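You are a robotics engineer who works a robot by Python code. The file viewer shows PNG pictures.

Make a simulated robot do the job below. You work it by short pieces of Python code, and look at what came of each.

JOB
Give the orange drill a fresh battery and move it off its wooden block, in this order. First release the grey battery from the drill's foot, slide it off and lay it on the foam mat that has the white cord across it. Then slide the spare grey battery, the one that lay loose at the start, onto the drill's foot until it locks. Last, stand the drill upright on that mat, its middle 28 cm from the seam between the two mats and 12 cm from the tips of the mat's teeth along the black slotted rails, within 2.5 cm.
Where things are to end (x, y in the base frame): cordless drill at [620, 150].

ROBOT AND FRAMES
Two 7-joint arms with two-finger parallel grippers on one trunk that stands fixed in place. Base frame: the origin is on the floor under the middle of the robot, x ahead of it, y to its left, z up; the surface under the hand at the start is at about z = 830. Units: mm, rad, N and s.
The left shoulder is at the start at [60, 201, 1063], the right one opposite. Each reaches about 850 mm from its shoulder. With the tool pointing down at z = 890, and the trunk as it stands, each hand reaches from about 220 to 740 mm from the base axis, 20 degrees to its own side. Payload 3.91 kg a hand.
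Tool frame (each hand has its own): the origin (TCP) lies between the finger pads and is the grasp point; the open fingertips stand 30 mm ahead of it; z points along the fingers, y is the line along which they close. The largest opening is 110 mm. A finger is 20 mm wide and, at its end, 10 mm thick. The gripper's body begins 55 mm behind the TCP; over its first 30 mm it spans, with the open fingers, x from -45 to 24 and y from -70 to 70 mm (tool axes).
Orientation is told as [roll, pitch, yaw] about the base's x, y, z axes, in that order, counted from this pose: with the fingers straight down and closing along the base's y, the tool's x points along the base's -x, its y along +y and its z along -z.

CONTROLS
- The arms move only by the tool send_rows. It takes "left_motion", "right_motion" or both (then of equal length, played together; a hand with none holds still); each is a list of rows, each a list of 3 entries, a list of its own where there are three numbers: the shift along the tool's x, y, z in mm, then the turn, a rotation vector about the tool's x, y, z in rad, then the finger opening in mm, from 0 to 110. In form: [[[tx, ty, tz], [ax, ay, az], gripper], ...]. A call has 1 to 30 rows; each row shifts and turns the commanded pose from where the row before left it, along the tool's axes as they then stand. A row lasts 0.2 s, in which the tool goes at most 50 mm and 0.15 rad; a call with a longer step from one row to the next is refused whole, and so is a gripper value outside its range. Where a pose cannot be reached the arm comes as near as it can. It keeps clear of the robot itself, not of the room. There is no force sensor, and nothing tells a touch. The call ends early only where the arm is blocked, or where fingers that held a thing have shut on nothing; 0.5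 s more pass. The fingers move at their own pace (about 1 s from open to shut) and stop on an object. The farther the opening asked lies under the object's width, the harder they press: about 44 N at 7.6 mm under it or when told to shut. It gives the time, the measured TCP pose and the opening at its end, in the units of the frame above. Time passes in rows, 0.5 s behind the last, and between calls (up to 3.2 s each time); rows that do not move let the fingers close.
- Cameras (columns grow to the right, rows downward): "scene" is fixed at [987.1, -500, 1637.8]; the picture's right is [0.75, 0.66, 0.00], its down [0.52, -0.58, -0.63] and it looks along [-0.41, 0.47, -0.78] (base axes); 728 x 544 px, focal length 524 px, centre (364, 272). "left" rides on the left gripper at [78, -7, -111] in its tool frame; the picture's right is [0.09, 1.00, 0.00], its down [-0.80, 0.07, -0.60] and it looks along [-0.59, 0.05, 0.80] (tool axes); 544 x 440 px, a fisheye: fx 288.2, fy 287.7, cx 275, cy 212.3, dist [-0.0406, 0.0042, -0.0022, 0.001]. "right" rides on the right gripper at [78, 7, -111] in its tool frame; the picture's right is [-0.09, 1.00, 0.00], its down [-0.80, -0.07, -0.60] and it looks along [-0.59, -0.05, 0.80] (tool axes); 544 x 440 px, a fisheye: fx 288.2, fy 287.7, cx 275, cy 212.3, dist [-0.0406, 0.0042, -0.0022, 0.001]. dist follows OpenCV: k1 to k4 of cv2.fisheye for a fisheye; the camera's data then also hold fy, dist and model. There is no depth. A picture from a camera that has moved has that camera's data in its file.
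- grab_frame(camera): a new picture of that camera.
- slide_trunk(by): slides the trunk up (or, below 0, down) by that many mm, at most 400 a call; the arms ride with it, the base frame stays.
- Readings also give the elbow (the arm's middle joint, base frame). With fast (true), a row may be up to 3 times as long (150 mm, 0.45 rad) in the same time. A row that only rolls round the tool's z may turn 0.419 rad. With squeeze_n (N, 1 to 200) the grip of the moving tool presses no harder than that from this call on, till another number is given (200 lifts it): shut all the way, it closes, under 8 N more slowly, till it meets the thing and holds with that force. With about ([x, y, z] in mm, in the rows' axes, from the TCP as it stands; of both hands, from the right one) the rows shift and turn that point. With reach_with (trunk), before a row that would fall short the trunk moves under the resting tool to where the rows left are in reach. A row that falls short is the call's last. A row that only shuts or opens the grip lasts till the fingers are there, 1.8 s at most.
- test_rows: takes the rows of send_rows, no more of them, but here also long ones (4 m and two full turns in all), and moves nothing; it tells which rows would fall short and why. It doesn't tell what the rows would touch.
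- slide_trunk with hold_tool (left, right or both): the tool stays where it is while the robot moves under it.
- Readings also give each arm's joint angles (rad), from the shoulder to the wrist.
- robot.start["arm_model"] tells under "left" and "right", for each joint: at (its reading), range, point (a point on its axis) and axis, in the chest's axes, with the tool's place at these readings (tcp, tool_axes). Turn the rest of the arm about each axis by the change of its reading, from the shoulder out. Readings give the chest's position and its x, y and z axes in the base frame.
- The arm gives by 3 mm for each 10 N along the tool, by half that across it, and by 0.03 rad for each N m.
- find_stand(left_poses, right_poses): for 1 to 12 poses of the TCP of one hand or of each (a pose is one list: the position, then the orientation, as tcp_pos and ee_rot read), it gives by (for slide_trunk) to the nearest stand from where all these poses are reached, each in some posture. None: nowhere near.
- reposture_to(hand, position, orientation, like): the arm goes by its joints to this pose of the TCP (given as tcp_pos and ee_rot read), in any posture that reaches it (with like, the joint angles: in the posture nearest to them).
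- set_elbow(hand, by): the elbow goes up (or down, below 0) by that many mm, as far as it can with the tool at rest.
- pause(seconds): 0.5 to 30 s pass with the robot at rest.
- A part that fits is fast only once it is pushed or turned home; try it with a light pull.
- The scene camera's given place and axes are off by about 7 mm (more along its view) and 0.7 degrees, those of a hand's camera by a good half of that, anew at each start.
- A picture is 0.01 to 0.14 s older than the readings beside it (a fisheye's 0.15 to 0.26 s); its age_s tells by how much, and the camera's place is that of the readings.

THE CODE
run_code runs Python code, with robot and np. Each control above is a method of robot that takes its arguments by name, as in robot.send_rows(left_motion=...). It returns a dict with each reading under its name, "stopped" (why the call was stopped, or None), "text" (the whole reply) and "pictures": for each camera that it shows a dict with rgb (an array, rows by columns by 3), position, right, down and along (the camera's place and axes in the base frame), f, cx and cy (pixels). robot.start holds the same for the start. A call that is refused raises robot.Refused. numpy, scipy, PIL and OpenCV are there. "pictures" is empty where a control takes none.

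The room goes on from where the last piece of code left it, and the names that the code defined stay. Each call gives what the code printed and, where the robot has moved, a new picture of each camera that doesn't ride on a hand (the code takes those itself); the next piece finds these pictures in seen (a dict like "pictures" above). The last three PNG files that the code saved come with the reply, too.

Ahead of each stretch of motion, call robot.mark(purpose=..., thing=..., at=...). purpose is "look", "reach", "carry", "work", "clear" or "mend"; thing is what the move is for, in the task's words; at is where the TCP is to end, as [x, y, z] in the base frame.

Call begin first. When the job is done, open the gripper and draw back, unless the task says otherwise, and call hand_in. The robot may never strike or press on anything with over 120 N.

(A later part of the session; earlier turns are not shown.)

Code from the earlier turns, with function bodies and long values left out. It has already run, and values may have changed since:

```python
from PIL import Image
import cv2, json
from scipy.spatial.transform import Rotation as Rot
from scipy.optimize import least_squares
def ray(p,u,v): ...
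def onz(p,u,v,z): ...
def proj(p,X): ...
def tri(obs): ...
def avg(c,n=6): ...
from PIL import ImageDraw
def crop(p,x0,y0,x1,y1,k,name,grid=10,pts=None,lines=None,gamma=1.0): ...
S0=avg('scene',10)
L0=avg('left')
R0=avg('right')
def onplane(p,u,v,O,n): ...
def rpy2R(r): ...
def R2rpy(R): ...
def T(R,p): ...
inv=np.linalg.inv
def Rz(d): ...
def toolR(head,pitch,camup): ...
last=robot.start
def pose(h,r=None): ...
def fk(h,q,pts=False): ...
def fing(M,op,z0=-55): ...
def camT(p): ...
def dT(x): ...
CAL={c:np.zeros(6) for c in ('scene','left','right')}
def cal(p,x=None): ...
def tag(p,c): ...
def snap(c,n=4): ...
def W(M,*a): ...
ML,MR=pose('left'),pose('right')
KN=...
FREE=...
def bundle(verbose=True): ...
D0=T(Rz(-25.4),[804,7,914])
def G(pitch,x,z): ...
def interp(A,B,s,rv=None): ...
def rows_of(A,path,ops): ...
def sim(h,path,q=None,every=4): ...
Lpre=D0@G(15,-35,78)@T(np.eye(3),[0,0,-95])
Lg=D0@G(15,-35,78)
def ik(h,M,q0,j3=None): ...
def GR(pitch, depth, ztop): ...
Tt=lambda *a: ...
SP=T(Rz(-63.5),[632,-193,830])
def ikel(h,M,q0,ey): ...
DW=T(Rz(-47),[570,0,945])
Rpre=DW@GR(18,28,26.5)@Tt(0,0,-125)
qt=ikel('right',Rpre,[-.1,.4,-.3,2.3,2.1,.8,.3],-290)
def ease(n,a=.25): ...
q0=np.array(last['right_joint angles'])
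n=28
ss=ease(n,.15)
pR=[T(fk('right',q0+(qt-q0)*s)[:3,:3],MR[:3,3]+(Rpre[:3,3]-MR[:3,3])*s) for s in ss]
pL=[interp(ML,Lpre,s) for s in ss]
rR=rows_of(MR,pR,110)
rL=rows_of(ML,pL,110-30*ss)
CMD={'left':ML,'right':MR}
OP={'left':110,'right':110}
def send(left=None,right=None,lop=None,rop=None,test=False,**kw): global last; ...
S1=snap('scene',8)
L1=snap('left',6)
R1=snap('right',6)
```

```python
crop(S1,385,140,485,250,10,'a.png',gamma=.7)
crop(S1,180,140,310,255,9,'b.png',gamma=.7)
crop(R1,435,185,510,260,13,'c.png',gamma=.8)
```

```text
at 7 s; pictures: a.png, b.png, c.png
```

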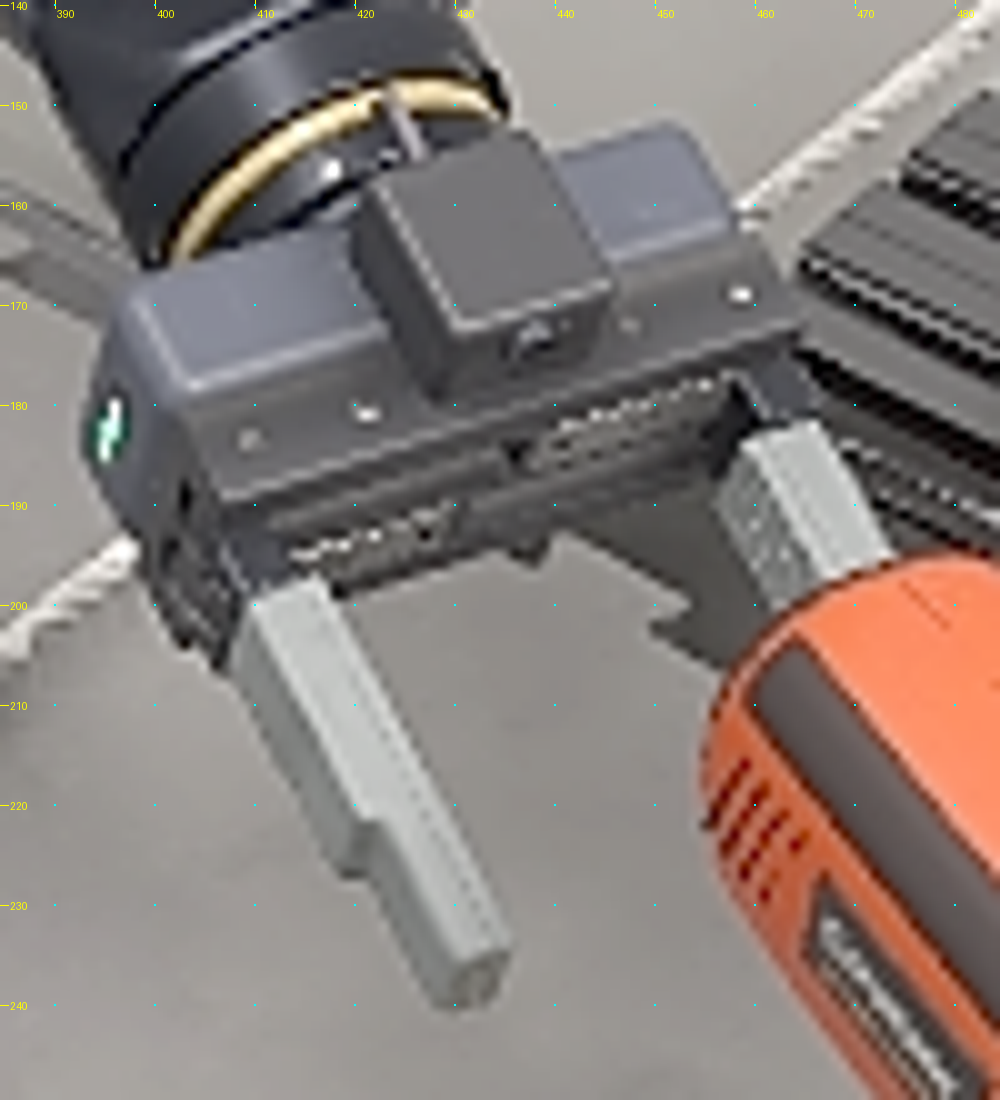

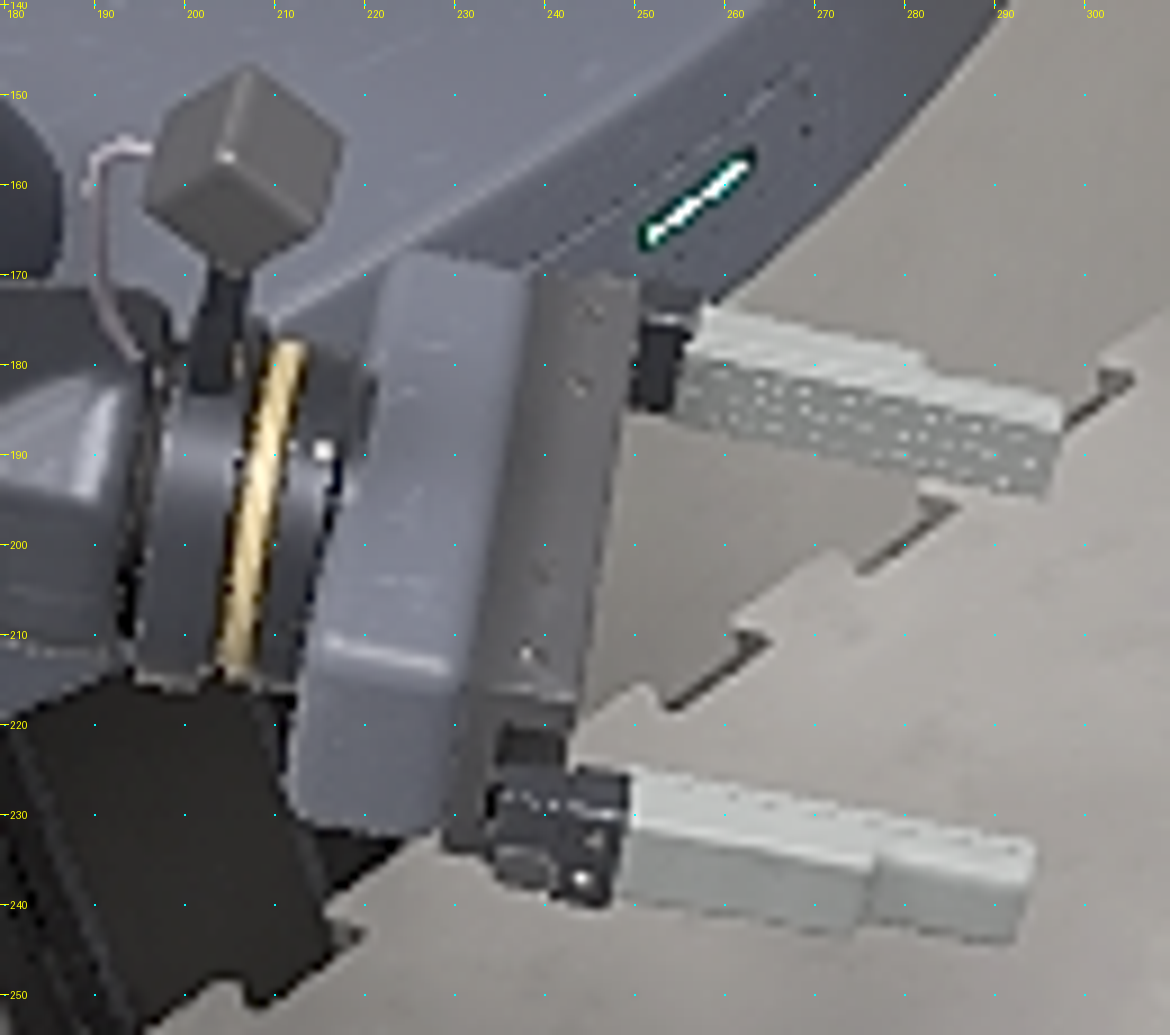

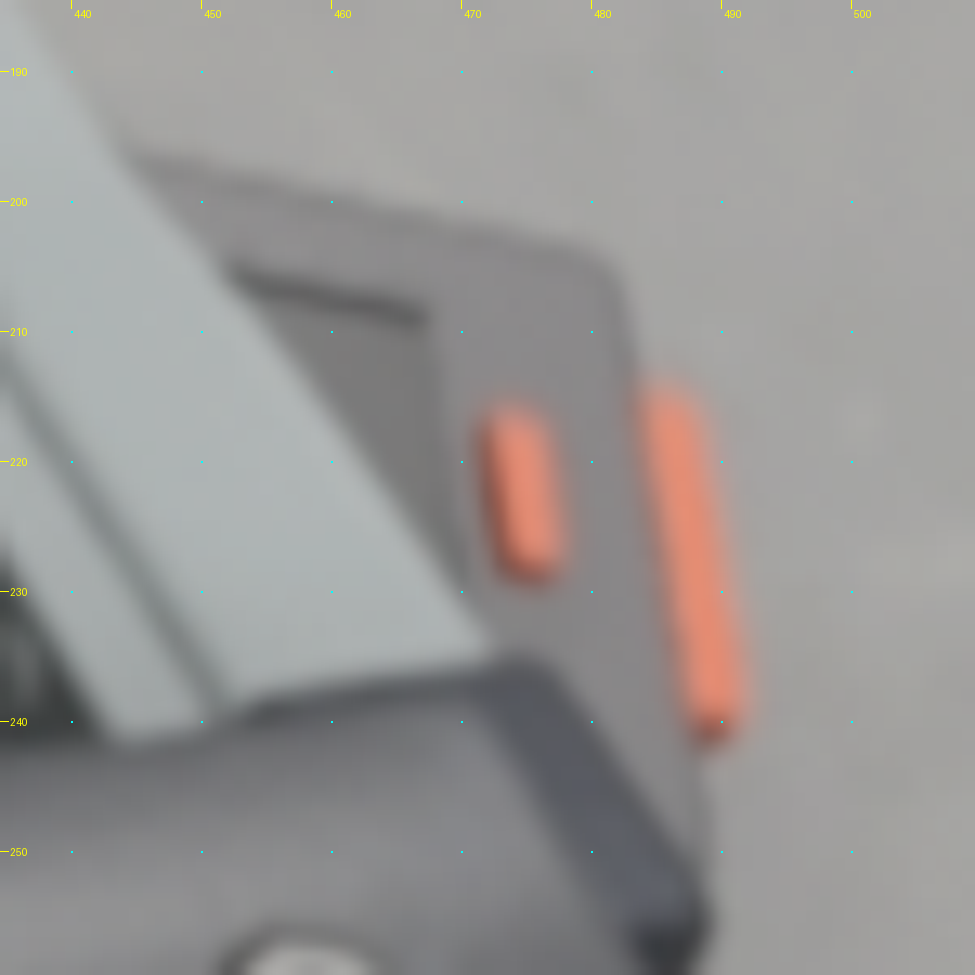

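```python
ML1,MR1=pose('left'),pose('right')
KN+=[(S1,W(ML1,-10,-39.6,30),(435.7,234.2)),(S1,W(ML1,10,-39.6,30),(433.3,240)),(S1,W(MR1,10,-55,30),(297.7,187.3)),(S1,W(MR1,-10,-55,30),(295.8,195.2)),(S1,W(MR1,10,55,30),(294.5,232.8)),
(L1,W(ML1,10,-39.6,30),(205,153.7)),(L1,W(ML1,-10,-39.6,30),(206.3,184.5)),(L1,W(ML1,10,39.6,30),(351.5,165.3)),(L1,W(ML1,-10,39.6,30),(345,195))]
FREE[0][0].append((R1,(474.6,222.5)))
FREE[7][0].append((R1,(159.3,88.2)));FREE[8][0].append((R1,(184.8,45.3)));FREE[9][0].append((R1,(203.6,57.2)));FREE[10][0].append((R1,(376.5,142)))
FREE+=[([(S0,(417,302)),(R1,(386,95.3)),(L1,(162.7,30.3))],None),([(S0,(439.5,269.5)),(R1,(327,78)),(L1,(256,5.5))],None),([(S0,(548,319)),(L1,(360.3,67))],None),
([(S0,(451,286.5)),(R1,(376,52)),(L1,(226.5,81.3))],None),([(S0,(473.5,319.5)),(R1,(410,48.7))],None),([(S0,(467.5,278)),(R1,(374.7,29.8)),(L1,(250.3,115.5))],None),([(S0,(475.5,257.5)),(L1,(246.7,180.5))],None),([(S0,(469,324.5)),(R1,(404,63))],None),([(S0,(576.3,216)),(R1,(224.3,52.4))],None)]
X=bundle();print(X)
print((X[-6:-1]-D0[:3,3])@D0[:3,:3])
def inpl(p,u,v,M,ax,val=0):
    o=M[:3,3]+M[:3,ax]*val;return W(inv(M),*onplane(cal(p),u,v,o,M[:3,ax])).round(1)
print('cam housing',[inpl(R1,*uv,ML1,1,-18) for uv in [(193,88),(207,76),(182,74)]])
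print('box',[inpl(S1,*uv,ML1,0,-45) for uv in [(430,172.7),(446,167.5),(421.5,157.5)]])
print('rail',[inpl(S1,*uv,ML1,2,-55) for uv in [(406.5,189.7),(464.5,171.5)]])
print('batt rear',[inpl(L1,*uv,D0,0,-50) for uv in [(230,50),(326.7,55),(279,32.3),(277,68.5),(277,71),(275,94)]])
print('handle',[inpl(L1,*uv,D0,0,-24) for uv in [(251,110),(293,113),(249.5,137),(290.5,140),(249,160),(287.5,163)]])
print('motor',[inpl(L1,*uv,D0,0,x) for uv,x in [((264,227),-85),((265,207),-50),((228,248),-70),((300,252),-70),((298,194),-4)]])
print('handle side',[inpl(R1,*uv,D0,1,-16) for uv in [(365.5,30),(380,30),(370.5,2),(385,8),(396,5)]])
print('spare',[inpl(R1,*uv,SP,2,27) for uv in [(482.5,210),(488.5,246),(488.6,218),(492,238),(485.5,214),(489,242),(450,197),(475,202.3)]])
```

```text
scene [5.858 0.648 0.837] [-0.081  0.091  0.433]
left [-1.288  0.149  4.831] [-0.136  0.487  0.23 ]
right [-3.316 -0.202  9.548] [-0.114  0.01   0.105]
[ 0.1 -0.7  0.2 -1.  -0.1 -1.1 -0.2 -1.3 -0.4 -1.4  0.5  0.5  0.5  0.8  0.3  0.6 -0.4  0.1 -0.1  2.2  0.2  3.5 -2.2  2.4  0.6 -1.2  1.  -1.6 -2.5  0.5 -3.5
  1.4  0.5  2.1  1.7 -0.9  1.2 -0.6  0.7  0.7 -0.   0.8  0.9  0.2  2.4 -0.7  2.1  0.4 -0.6 -1.1 -1.9 -0.8  0.1 -0.1  0.5  0.9 -0.2  0.1 -0.1  0.7 -0.4  0.2
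  0.4  0.6  0.1 -0.4 -2.   0.2  0.8  0.6  0.6  0.  -0.3  0.2  1.   0.  -0.3  0.1 -0.3  0.3  0.3  0.1  0.1  0.1 -0.2  0.2 -0.2 -0.4  0.3  0.6 -0.1  0.1  0.2
 -0.6 -0.   0.6  0.1  0.1 -0.5  0.7 -0.9  0.3  0.1  0.1 -0.6  0.3 -0.8  0.   0.   0.3 -0.4  0.7 -1.2  0.1 -1.2  0.8  0.1  0.6  0.3  0.3 -0.7 -0.   0.3  0.5
 -0.2  0.4 -3.3 -0.5 -0.8  0.4 -0.7  0.6 -1.9 -0.2 -0.6  0.1 -0.1 -0.1 -0.1 -0.4 -0.4  0.5 -1.6  0.1 -0.6 -0.1  0.2 -0.1 -0.1 -0.5 -0.6  0.7 -0.8  0.3 -0.5
 -0.3  0.3  0.2  0.2 -0.1  0.2 -0.1 -0.2 -0.   0.3 -0.3 -0.3]
[[ 646.98  -223.205  860.92 ]
 [ 615.482 -160.522  860.705]
 [ 659.811 -206.605  860.646]
 [ 623.859 -224.379  860.258]
 [ 578.423  320.541  816.54 ]
 [ 618.107  576.507  839.343]
 [ 653.168  544.164  839.92 ]
 [ 619.447  392.45   841.33 ]
 [ 810.799  574.688  841.218]
 [ 769.137  425.082  841.025]
 [ 718.612  -51.149  830.916]
 [ 720.241  -51.928  916.187]
 [ 706.634   31.166  915.459]
 [ 903.142   61.511  915.866]
 [ 757.281  -15.728  955.652]
 [ 820.84   -44.717  953.675]
 [ 776.081   -3.227  982.02 ]
 [ 782.453   -6.133 1038.432]
 [ 814.387  -40.708  928.227]
 [ 811.265  391.817  841.729]]
[[-32.454 -40.57   41.652]
 [ 37.395 -39.494  39.675]
 [-20.834 -21.214  68.02 ]
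 [-13.831 -21.106 124.432]
 [ 29.846 -38.641  14.227]]
cam housing [array([ 100.1,  -18. , -127.3]), array([  86.4,  -18. , -111.2]), array([  80.2,  -18. , -140.2])]
box [array([-45. , -16.1, -60.1]), array([-45. ,  13.7, -60.6]), array([-45. , -16.1, -91.9])]
rail [array([-23.6, -56.7, -55. ]), array([-24.1,  51.9, -55. ])]
batt rear [array([-50. , -37.6,  20. ]), array([-50. ,  29.2,  17.6]), array([-50. ,  -5.2,   4.5]), array([-50. ,  -4.3,  32. ]), array([-50. ,  -4.2,  33.8]), array([-50. ,  -4.2,  50.5])]
handle [array([-24. , -20.9,  63.7]), array([-24. ,  11.9,  63.6]), array([-24. , -20.6,  85.4]), array([-24. ,  11.9,  85.5]), array([-24. , -19.8, 104.2]), array([-24. ,  11.2, 104.5])]
motor [array([-85. ,  -5.5, 134.2]), array([-50. ,  -4.9, 133.8]), array([-70. , -30. , 159.7]), array([-70. ,  22.3, 159.5]), array([ -4. ,  25.4, 136.5])]
handle side [array([-33.9, -16. ,  65.9]), array([ -6.7, -16. ,  64.2]), array([-27.8, -16. , 109.8]), array([ -0.4, -16. , 100.4]), array([ 21. , -16. , 105.8])]
spare [array([52.9, 25.1, 27. ]), array([ 53.1, -25.6,  27. ]), array([60.7, 14.6, 27. ]), array([ 60.6, -13.8,  27. ]), array([56.7, 19.8, 27. ]), array([ 54.7, -20.1,  27. ]), array([ 5.1, 35. , 27. ]), array([42.9, 35. , 27. ])]
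at 7 s; pictures: none, as the robot has not moved
```

```python
FT=[] # fingertip observations: picture, hand pose, (x sign, y), uv
for p,Xw,uv in KN:
    for M in (p['L'],p['R']):
        l=W(inv(M),*Xw)
        if abs(l[2]-30)<.01 and abs(abs(l[0])-10)<.01: FT.append((p,M,l,uv))
FP=np.zeros(3)
def bundle(verbose=True):
    global FP
    cs=list(CAL);X0=[tri([(cal(p),*uv) for p,uv in o])[0] for o,z in FREE]
    sig={'scene':np.array([5,5,10,.008,.008,.008]),'left':np.array([3,3,7,.005,.005,.005]),'right':np.array([3,3,7,.005,.005,.005])}
    def f(x):
        C={c:x[6*i:6*i+6] for i,c in enumerate(cs)};r=[C[c]/sig[c] for c in cs];cache={}
        fp=x[18:21];r.append(fp/[.5,2,2])
        def g(p):
            if id(p) not in cache: cache[id(p)]=cal(p,C[p['cam']])
            return cache[id(p)]
        for p,M,l,uv in FT: r.append((proj(g(p),W(M,*(l+np.sign(l)*fp)))[0]-uv)/.7)
        for i,(o,z) in enumerate(FREE):
            X=x[21+3*i:24+3*i]
            for p,uv in o: r.append((proj(g(p),X)[0]-uv)/.9)
            if z: r.append([(X[2]-z)/3])
        return np.concatenate(r)
    s=least_squares(f,np.r_[np.concatenate([CAL[c] for c in cs]),FP,np.ravel(X0)],loss='soft_l1',x_scale='jac')
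    for i,c in enumerate(cs): CAL[c]=s.x[6*i:6*i+6];print(c,CAL[c][:3],np.degrees(CAL[c][3:]))
    FP=s.x[18:21];print('FP',FP)
    if verbose: print(s.fun[21:].round(1))
    return s.x[21:].reshape(-1,3)
X=bundle();print(X[[0,1,2,3,10,11,12,13,14,15]])
def rect(p,M,ax,val,r0,r1,k=8,grid=10,gamma=.7):
    a,b=[i for i in range(3) if i!=ax]
    U,V=np.meshgrid(np.arange(r0[0],r0[1],1/k),np.arange(r1[1],r1[0],-1/k));Q=np.zeros(U.shape+(3,));Q[...,a]=U;Q[...,b]=V;Q[...,ax]=val
    uv=proj(cal(p),Q.reshape(-1,3)@M[:3,:3].T+M[:3,3]).reshape(U.shape+(2,)).astype(np.float32)
    im=cv2.remap(p['rgb'],uv[...,0],uv[...,1],cv2.INTER_CUBIC)
    if not grid: return im
    im=Image.fromarray((255*(im/255.)**gamma).astype(np.uint8));d=ImageDraw.Draw(im)
    for u in range(-(-r0[0]//grid)*grid,r0[1],grid):
        d.text(((u-r0[0])*k+2,2),str(u),fill='yellow')
        for v in range(-(-r1[0]//grid)*grid,r1[1],grid):
            x,y=(u-r0[0])*k,(r1[1]-v)*k;d.line([x-2,y,x+2,y],fill='cyan');d.line([x,y-2,x,y+2],fill='cyan');d.text((2,y-5),str(v),fill='yellow')
    return np.array(im)
def sv(a,n): Image.fromarray(a).save(n)
SP=T(Rz(-63.4),[632.5,-194.5,830])
sv(np.vstack([np.hstack([rect(p,SP,2,27,(-60,70),(-45,45),6) for p in ps]) for ps in ((S1,R1),(R0,L0))]),'a.png')
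```

```text
scene [ 3.344  2.859 -0.376] [0.061 0.228 0.45 ]
left [-1.518  1.129  1.843] [-0.094  0.539  0.258]
right [-3.748  0.529  7.814] [-0.074 -0.01   0.191]
FP [-0.203  1.255 -0.604]
[-0.5 -0.2 -0.3 -0.4 -0.4 -0.5  0.3 -1.3  0.4 -1.3  0.2  0.6  0.2  0.9  0.2  0.8  1.1 -0.6 -0.8  2.5 -0.7  2.2 -1.2  1.2 -0.  -0.4  0.1 -2.1  0.3  0.7 -0.6
  0.3 -1.2  1.3  0.6 -0.9  0.3 -0.8  0.5  0.3 -0.1  0.2  0.8  1.1  0.9 -0.3  0.6 -0.9  0.7 -0.6 -0.3 -1.8 -0.2  0.   0.3  0.4  0.1 -0.2  0.1  0.1 -0.4  0.1
  0.2  0.5  0.2 -0.2 -1.3  0.2  0.6  0.5  0.6  0.  -0.4  0.2  0.6  0.1 -0.   0.  -0.2  0.3  0.4 -0.1  0.   0.2 -0.1  0.2  0.1 -0.5  0.1  0.5 -0.   0.1  0.4
 -0.6 -0.2  0.5  0.   0.1 -0.2  0.3 -0.4  0.1  0.   0.2 -0.2  0.1 -0.4 -0.1 -0.   0.3 -0.1  0.4 -0.6 -0.  -0.8  0.7  0.1  0.3  0.4  0.  -0.3 -0.2  0.3 -0.3
  0.2  0.1 -1.  -0.1 -0.4 -0.1 -0.1  0.2 -0.1  0.  -0.1  0.2 -0.2 -0.1 -0.1 -0.4 -0.1  0.2 -0.4  0.2 -0.2 -0.   0.  -0.  -0.  -0.3 -0.3  0.4 -0.1  0.2 -0.1
 -0.   0.   0.   0.  -0.1  0.1 -0.1 -0.1 -0.   0.2 -0.2 -0.2]
[[ 646.614 -224.089  861.127]
 [ 615.381 -161.254  861.479]
 [ 659.864 -207.362  861.358]
 [ 623.717 -225.253  861.038]
 [ 718.798  -51.551  831.037]
 [ 719.433  -52.641  915.276]
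 [ 706.141   31.114  914.342]
 [ 903.348   62.39   914.828]
 [ 757.131  -16.171  955.234]
 [ 820.984  -45.435  954.124]]
at 7 s; pictures: a.png
```

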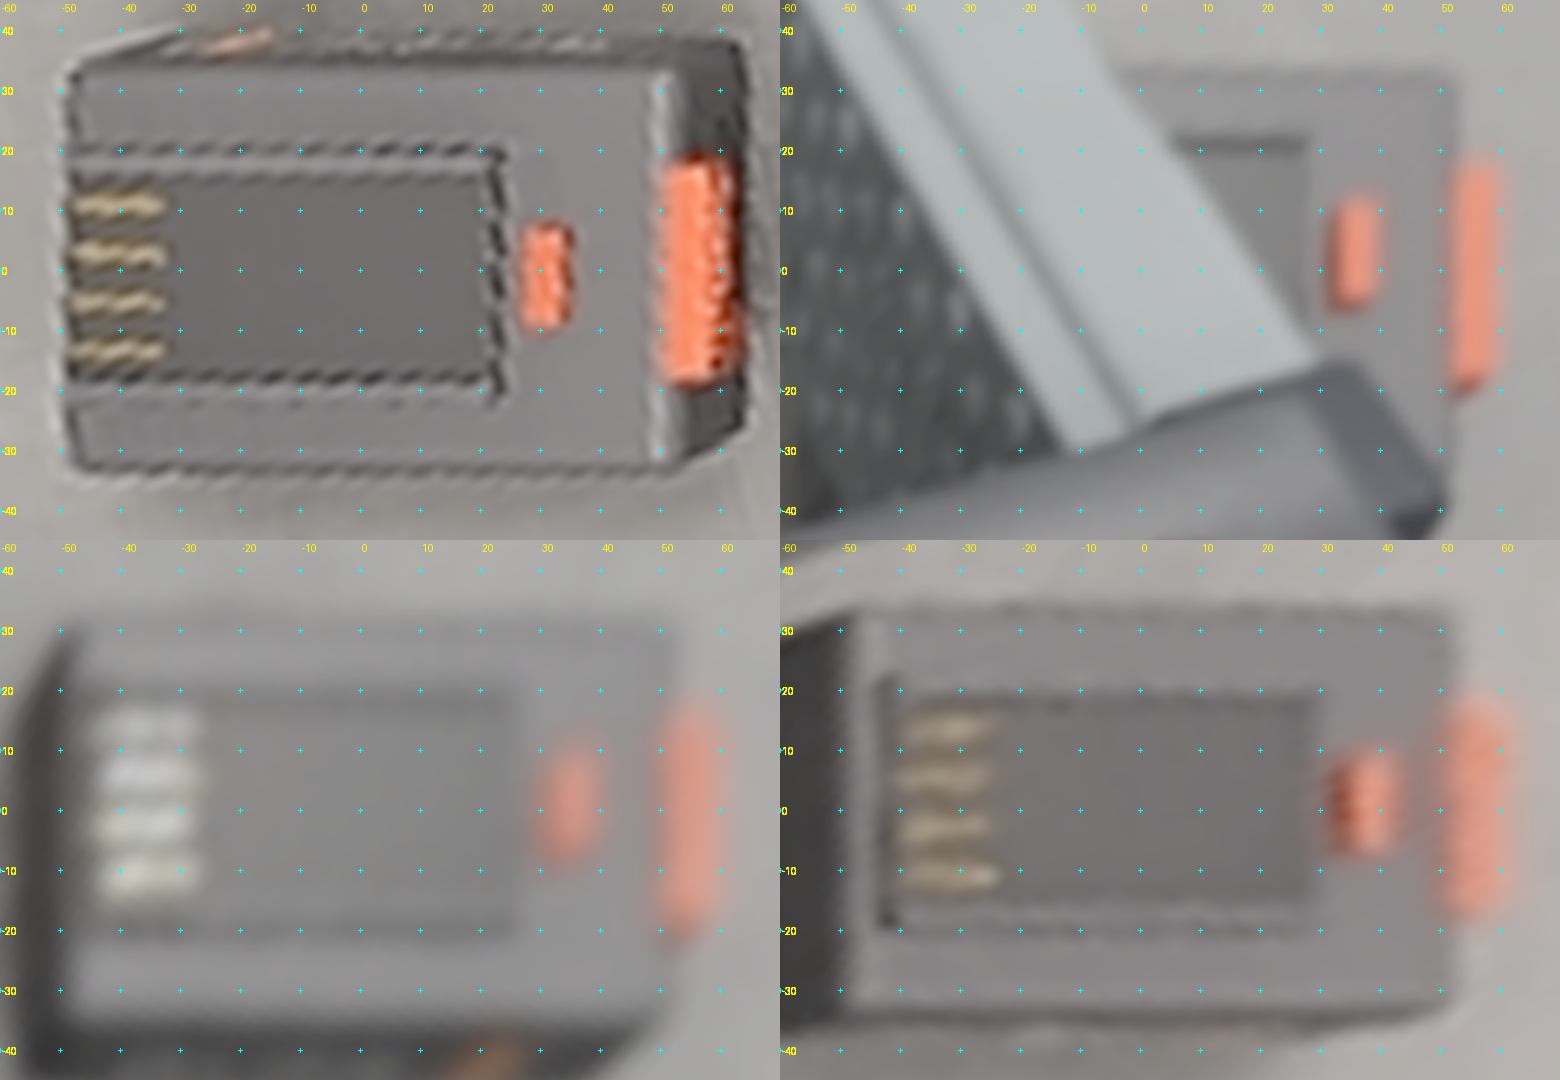

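```python
print('batt rear',[inpl(L1,*uv,D0,0,-48) for uv in [(230,50),(326.7,55),(279,32.3),(277,68.5),(277,71),(275,94)]])
print('handle',[inpl(L1,*uv,D0,0,-24) for uv in [(251,110),(293,113),(249.5,137),(290.5,140),(249,160),(287.5,163)]])
D0=D0@Tt(2.5,-5,1)
a=np.hstack([rect(p,D0,2,1.5,(-65,70),(-45,45),5) for p in (S1,R1)])
b=np.hstack([rect(p,D0,1,-33.5,(-65,70),(-20,70),5) for p in (S1,R1)])
sv(np.vstack([a,b]),'a.png')
sv(np.hstack([rect(S1,D0,1,y,(-110,40),(30,220),5) for y in (-16,-26)]),'b.png')
print([inpl(S1,*uv,D0,1,0) for uv in [(544,299.5),(474,196),(499,314),(501,319),(502,321)]])
sv(rect(L1,D0,0,-51,(-50,50),(-10,150),6,gamma=.55),'c.png')
```

```text
batt rear [array([-48. , -38.4,  18.7]), array([-48. ,  30.1,  16.3]), array([-48. ,  -5.2,   2.8]), array([-48. ,  -4.3,  31. ]), array([-48. ,  -4.1,  32.8]), array([-48. ,  -4.1,  50. ])]
handle [array([-24. , -21.2,  63.4]), array([-24. ,  12.1,  63.3]), array([-24. , -20.9,  85.5]), array([-24. ,  12.1,  85.5]), array([-24. , -20.1, 104.5]), array([-24. ,  11.4, 104.8])]
[array([112.1,  -0. , 169.9]), array([-69.8,  -0. , 196.3]), array([48.7, -0. , 51.6]), array([55.8, -0. , 47.5]), array([59. ,  0. , 46.4])]
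at 7 s; pictures: a.png, b.png, c.png
```

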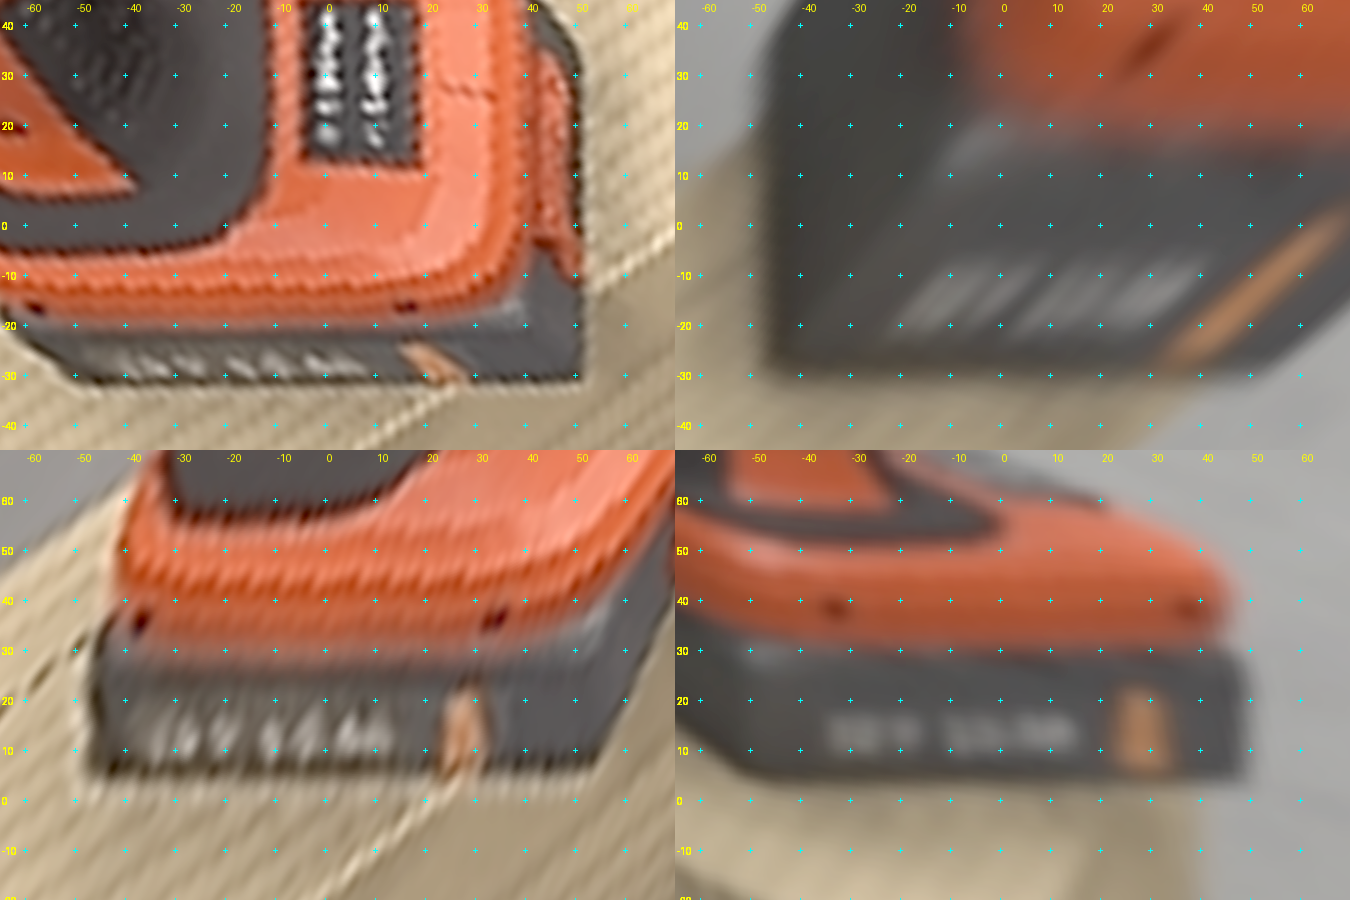

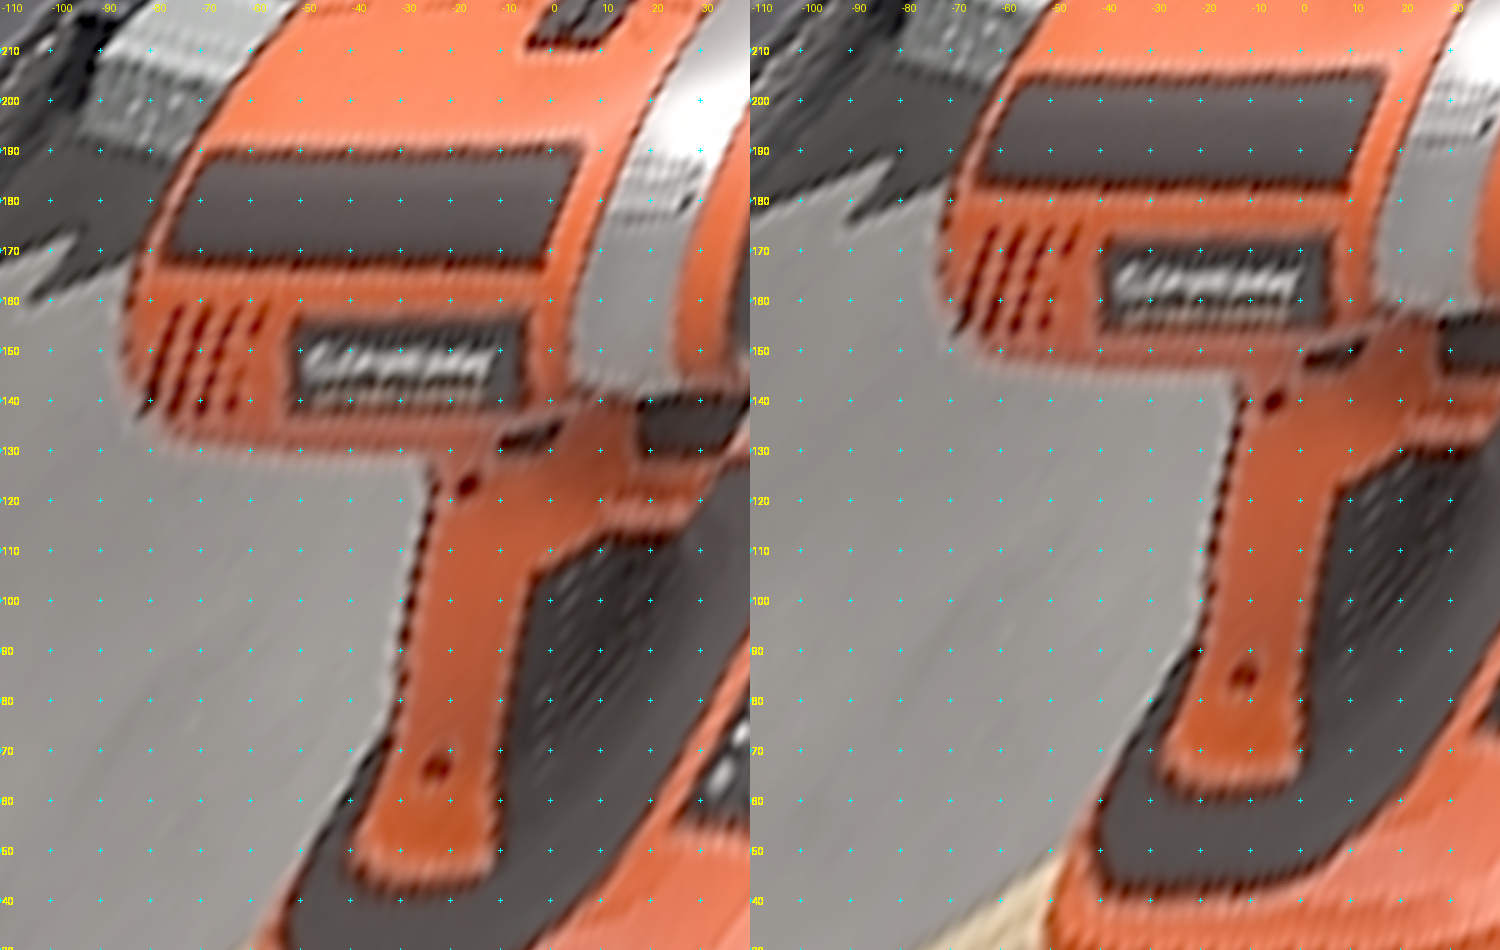

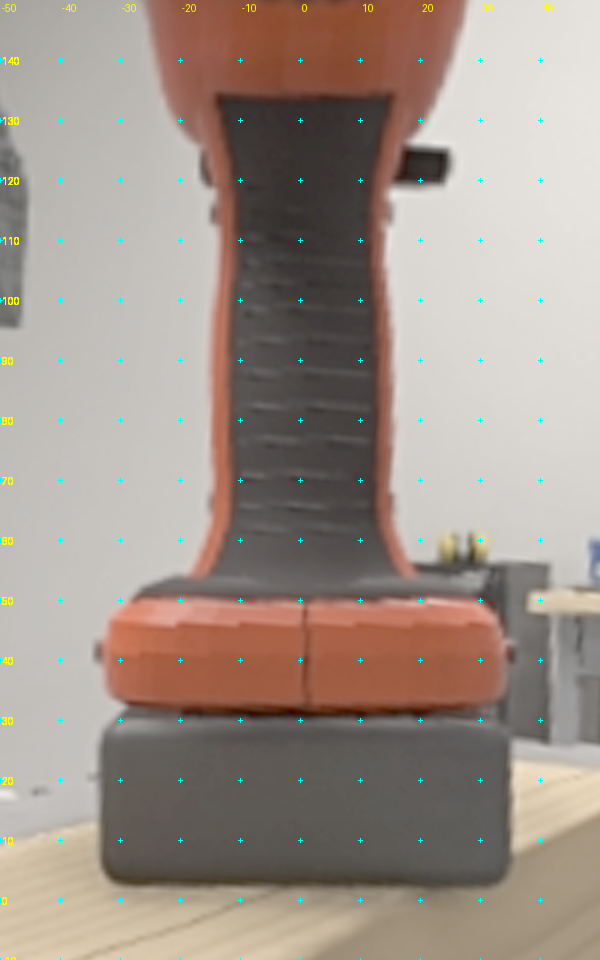

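```python
D0=D0@Tt(0,.5,2.3)
GL=G(11,-33.5,88);Lg=D0@GL
def line(A,B,n,a=.3): return [interp(A,B,s) for s in ease(n,a)]
robot.mark(purpose='reach',thing='orange drill',at=Lg[:3,3].round().tolist())
p=line(CMD['left'],Lg,8)
r=send(p+[Lg,Lg],lop=list(np.linspace(78,52,8))+[52,0])
S2=snap('scene');L2=snap('left');R2=snap('right')
crop(L2,100,0,450,270,4,'a.png',gamma=.6,grid=20);crop(R2,230,0,440,150,6,'b.png',gamma=.7,grid=20);crop(S2,400,150,570,360,5,'c.png',grid=20)
```

```text
time: 10.2
left_tcp_pos: [774.5, 14.4, 1005.7]
left_ee_rot: [-0.017, -1.383, -0.421]
left_opening: 34.8
left_joint angles: [-0.387, 1.143, -0.422, 1.185, -0.525, -0.531, 0.457]
left_elbow: [343.3, 143.5, 1235.6]
right_tcp_pos: [455.2, -106.8, 1002.0]
right_ee_rot: [0.004, 1.253, -2.388]
right_opening: 110.0
right_joint angles: [-0.201, 0.456, -0.386, 2.349, 2.135, 0.929, 0.168]
right_elbow: [204.3, -277.5, 1359.1]
left joints allow a turn about the tool's z of: [5.061, -6.109]
trunk travel left (down, up): [-507.0, 83.0]
chest position: [2.3, -0.5, 1063.2]
chest axes: [[1.0, 0.0001, -0.0024], [-0.0001, 1.0, 0.0003], [0.0024, -0.0003, 1.0]]
left err(tool) [-0.6 -1.5  1.1] [-0.28 -0.24 -0.24]
right err(tool) [ 1.1 -0.2 -0.7] [-0.06 -0.21 -0.06]
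at 10 s; pictures: scene, a.png, b.png, c.png
```

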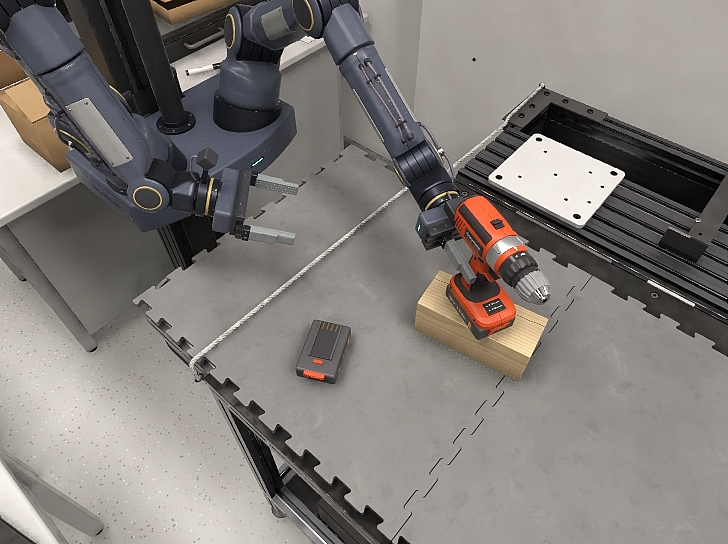

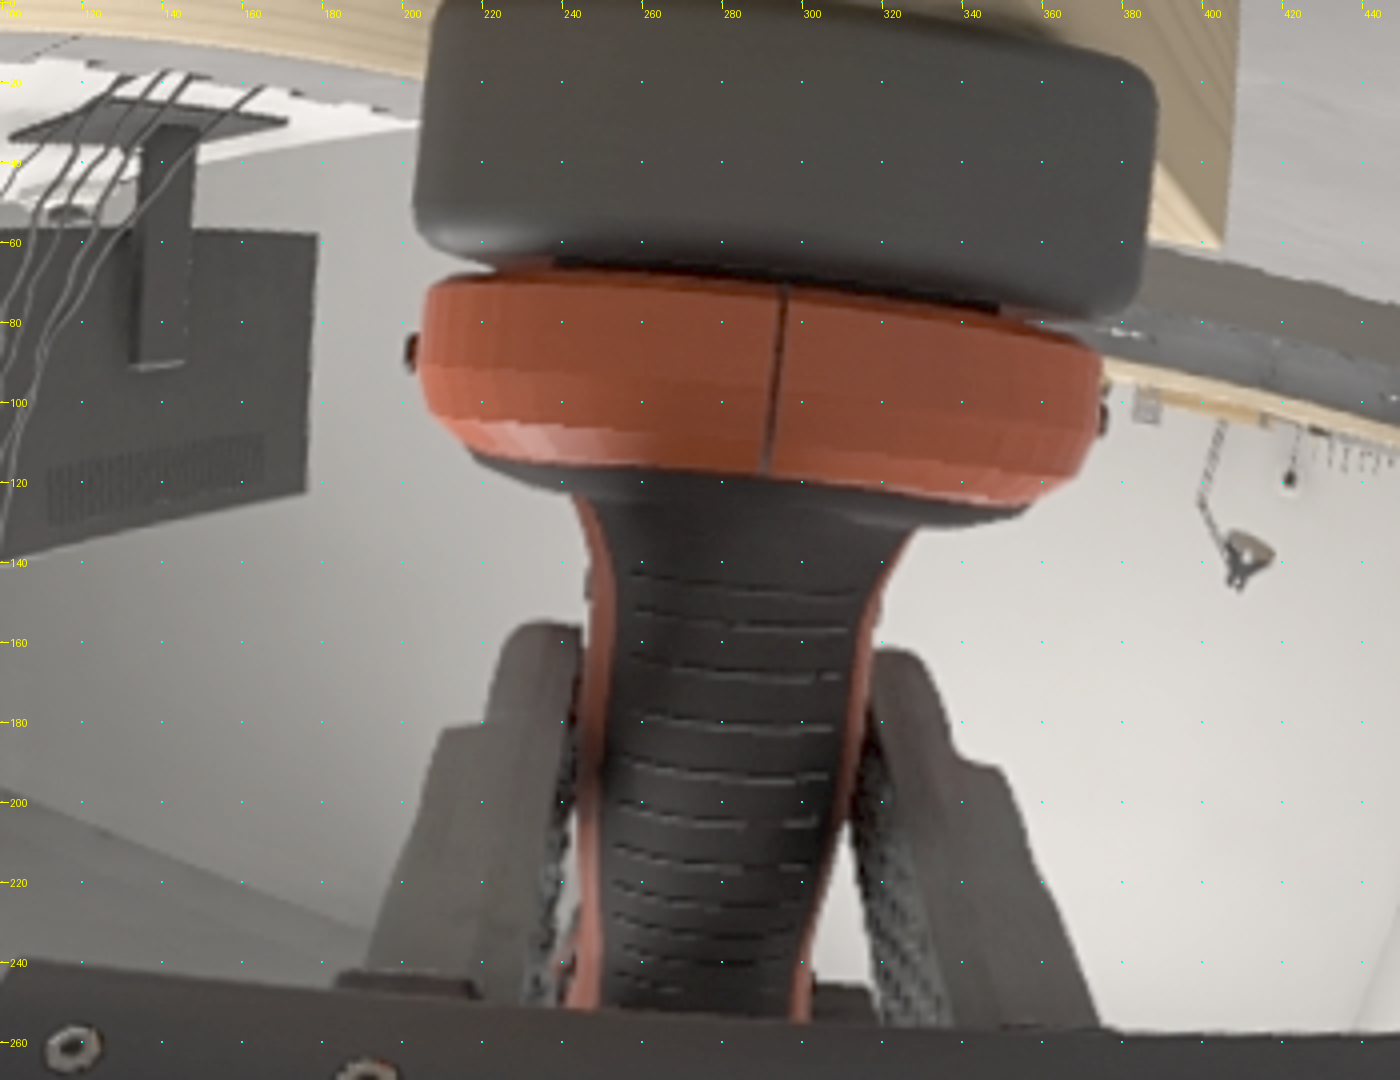

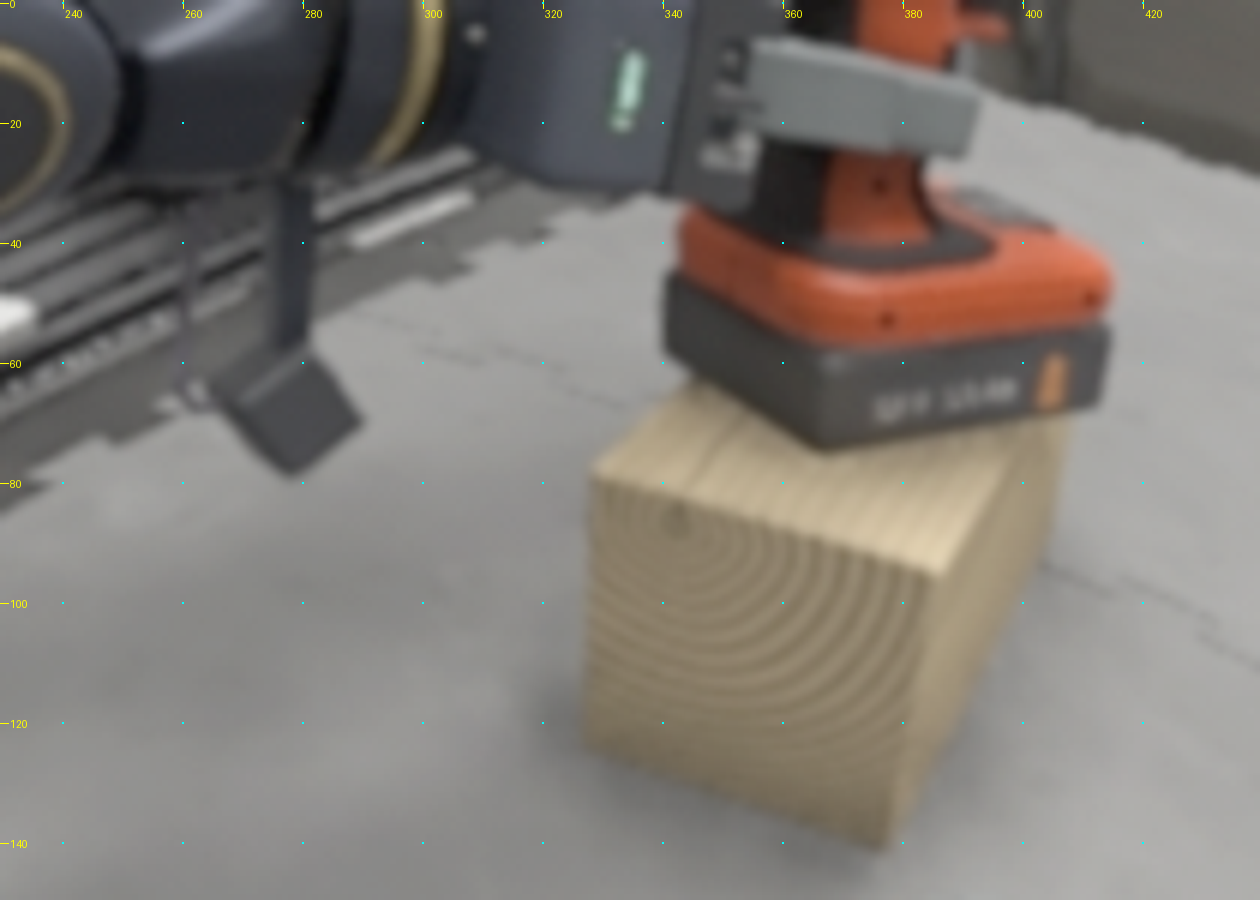

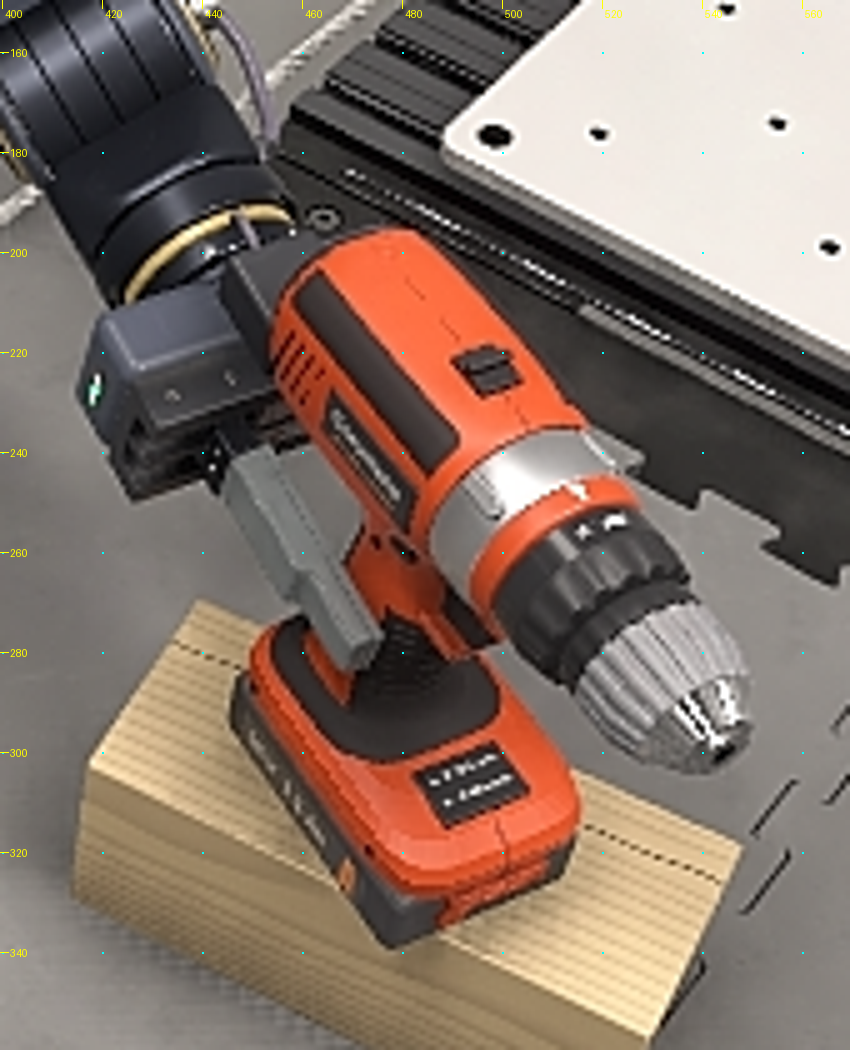

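```python
ML2=pose('left')
Lw=DW@GL
robot.mark(purpose='carry',thing='orange drill',at=Lw[:3,3].round().tolist())
Lup=Tt(-5,0,20)@Lg
r=send(line(Lg,Lup,4))
L3=snap('left');R3=snap('right')
crop(L3,100,0,450,270,4,'a.png',gamma=.6,grid=20);crop(R3,230,0,440,150,6,'b.png',gamma=.7,grid=20)
```

```text
time: 11.4
left_tcp_pos: [768.2, 13.5, 1025.7]
left_ee_rot: [-0.014, -1.376, -0.427]
left_opening: 35.1
left_joint angles: [-0.403, 1.087, -0.414, 1.22, -0.548, -0.501, 0.464]
left_elbow: [337.8, 145.8, 1248.9]
right_tcp_pos: [454.5, -107.7, 1002.7]
right_ee_rot: [0.004, 1.253, -2.389]
right_opening: 110.0
right_joint angles: [-0.201, 0.454, -0.386, 2.349, 2.135, 0.927, 0.168]
right_elbow: [207.2, -277.1, 1359.6]
left joints allow a turn about the tool's z of: [5.061, -6.109]
trunk travel left (down, up): [-507.0, 83.0]
chest position: [2.8, -0.6, 1063.1]
chest axes: [[1.0, 0.0, -0.003], [0.0, 1.0, 0.0005], [0.003, -0.0005, 1.0]]
left err(tool) [-0.5 -2.8  0.3] [-0.12  0.16 -0.18]
right err(tool) [ 1.4 -0.  -1.9] [-0.11 -0.21 -0.04]
at 11 s; pictures: scene, a.png, b.png
```

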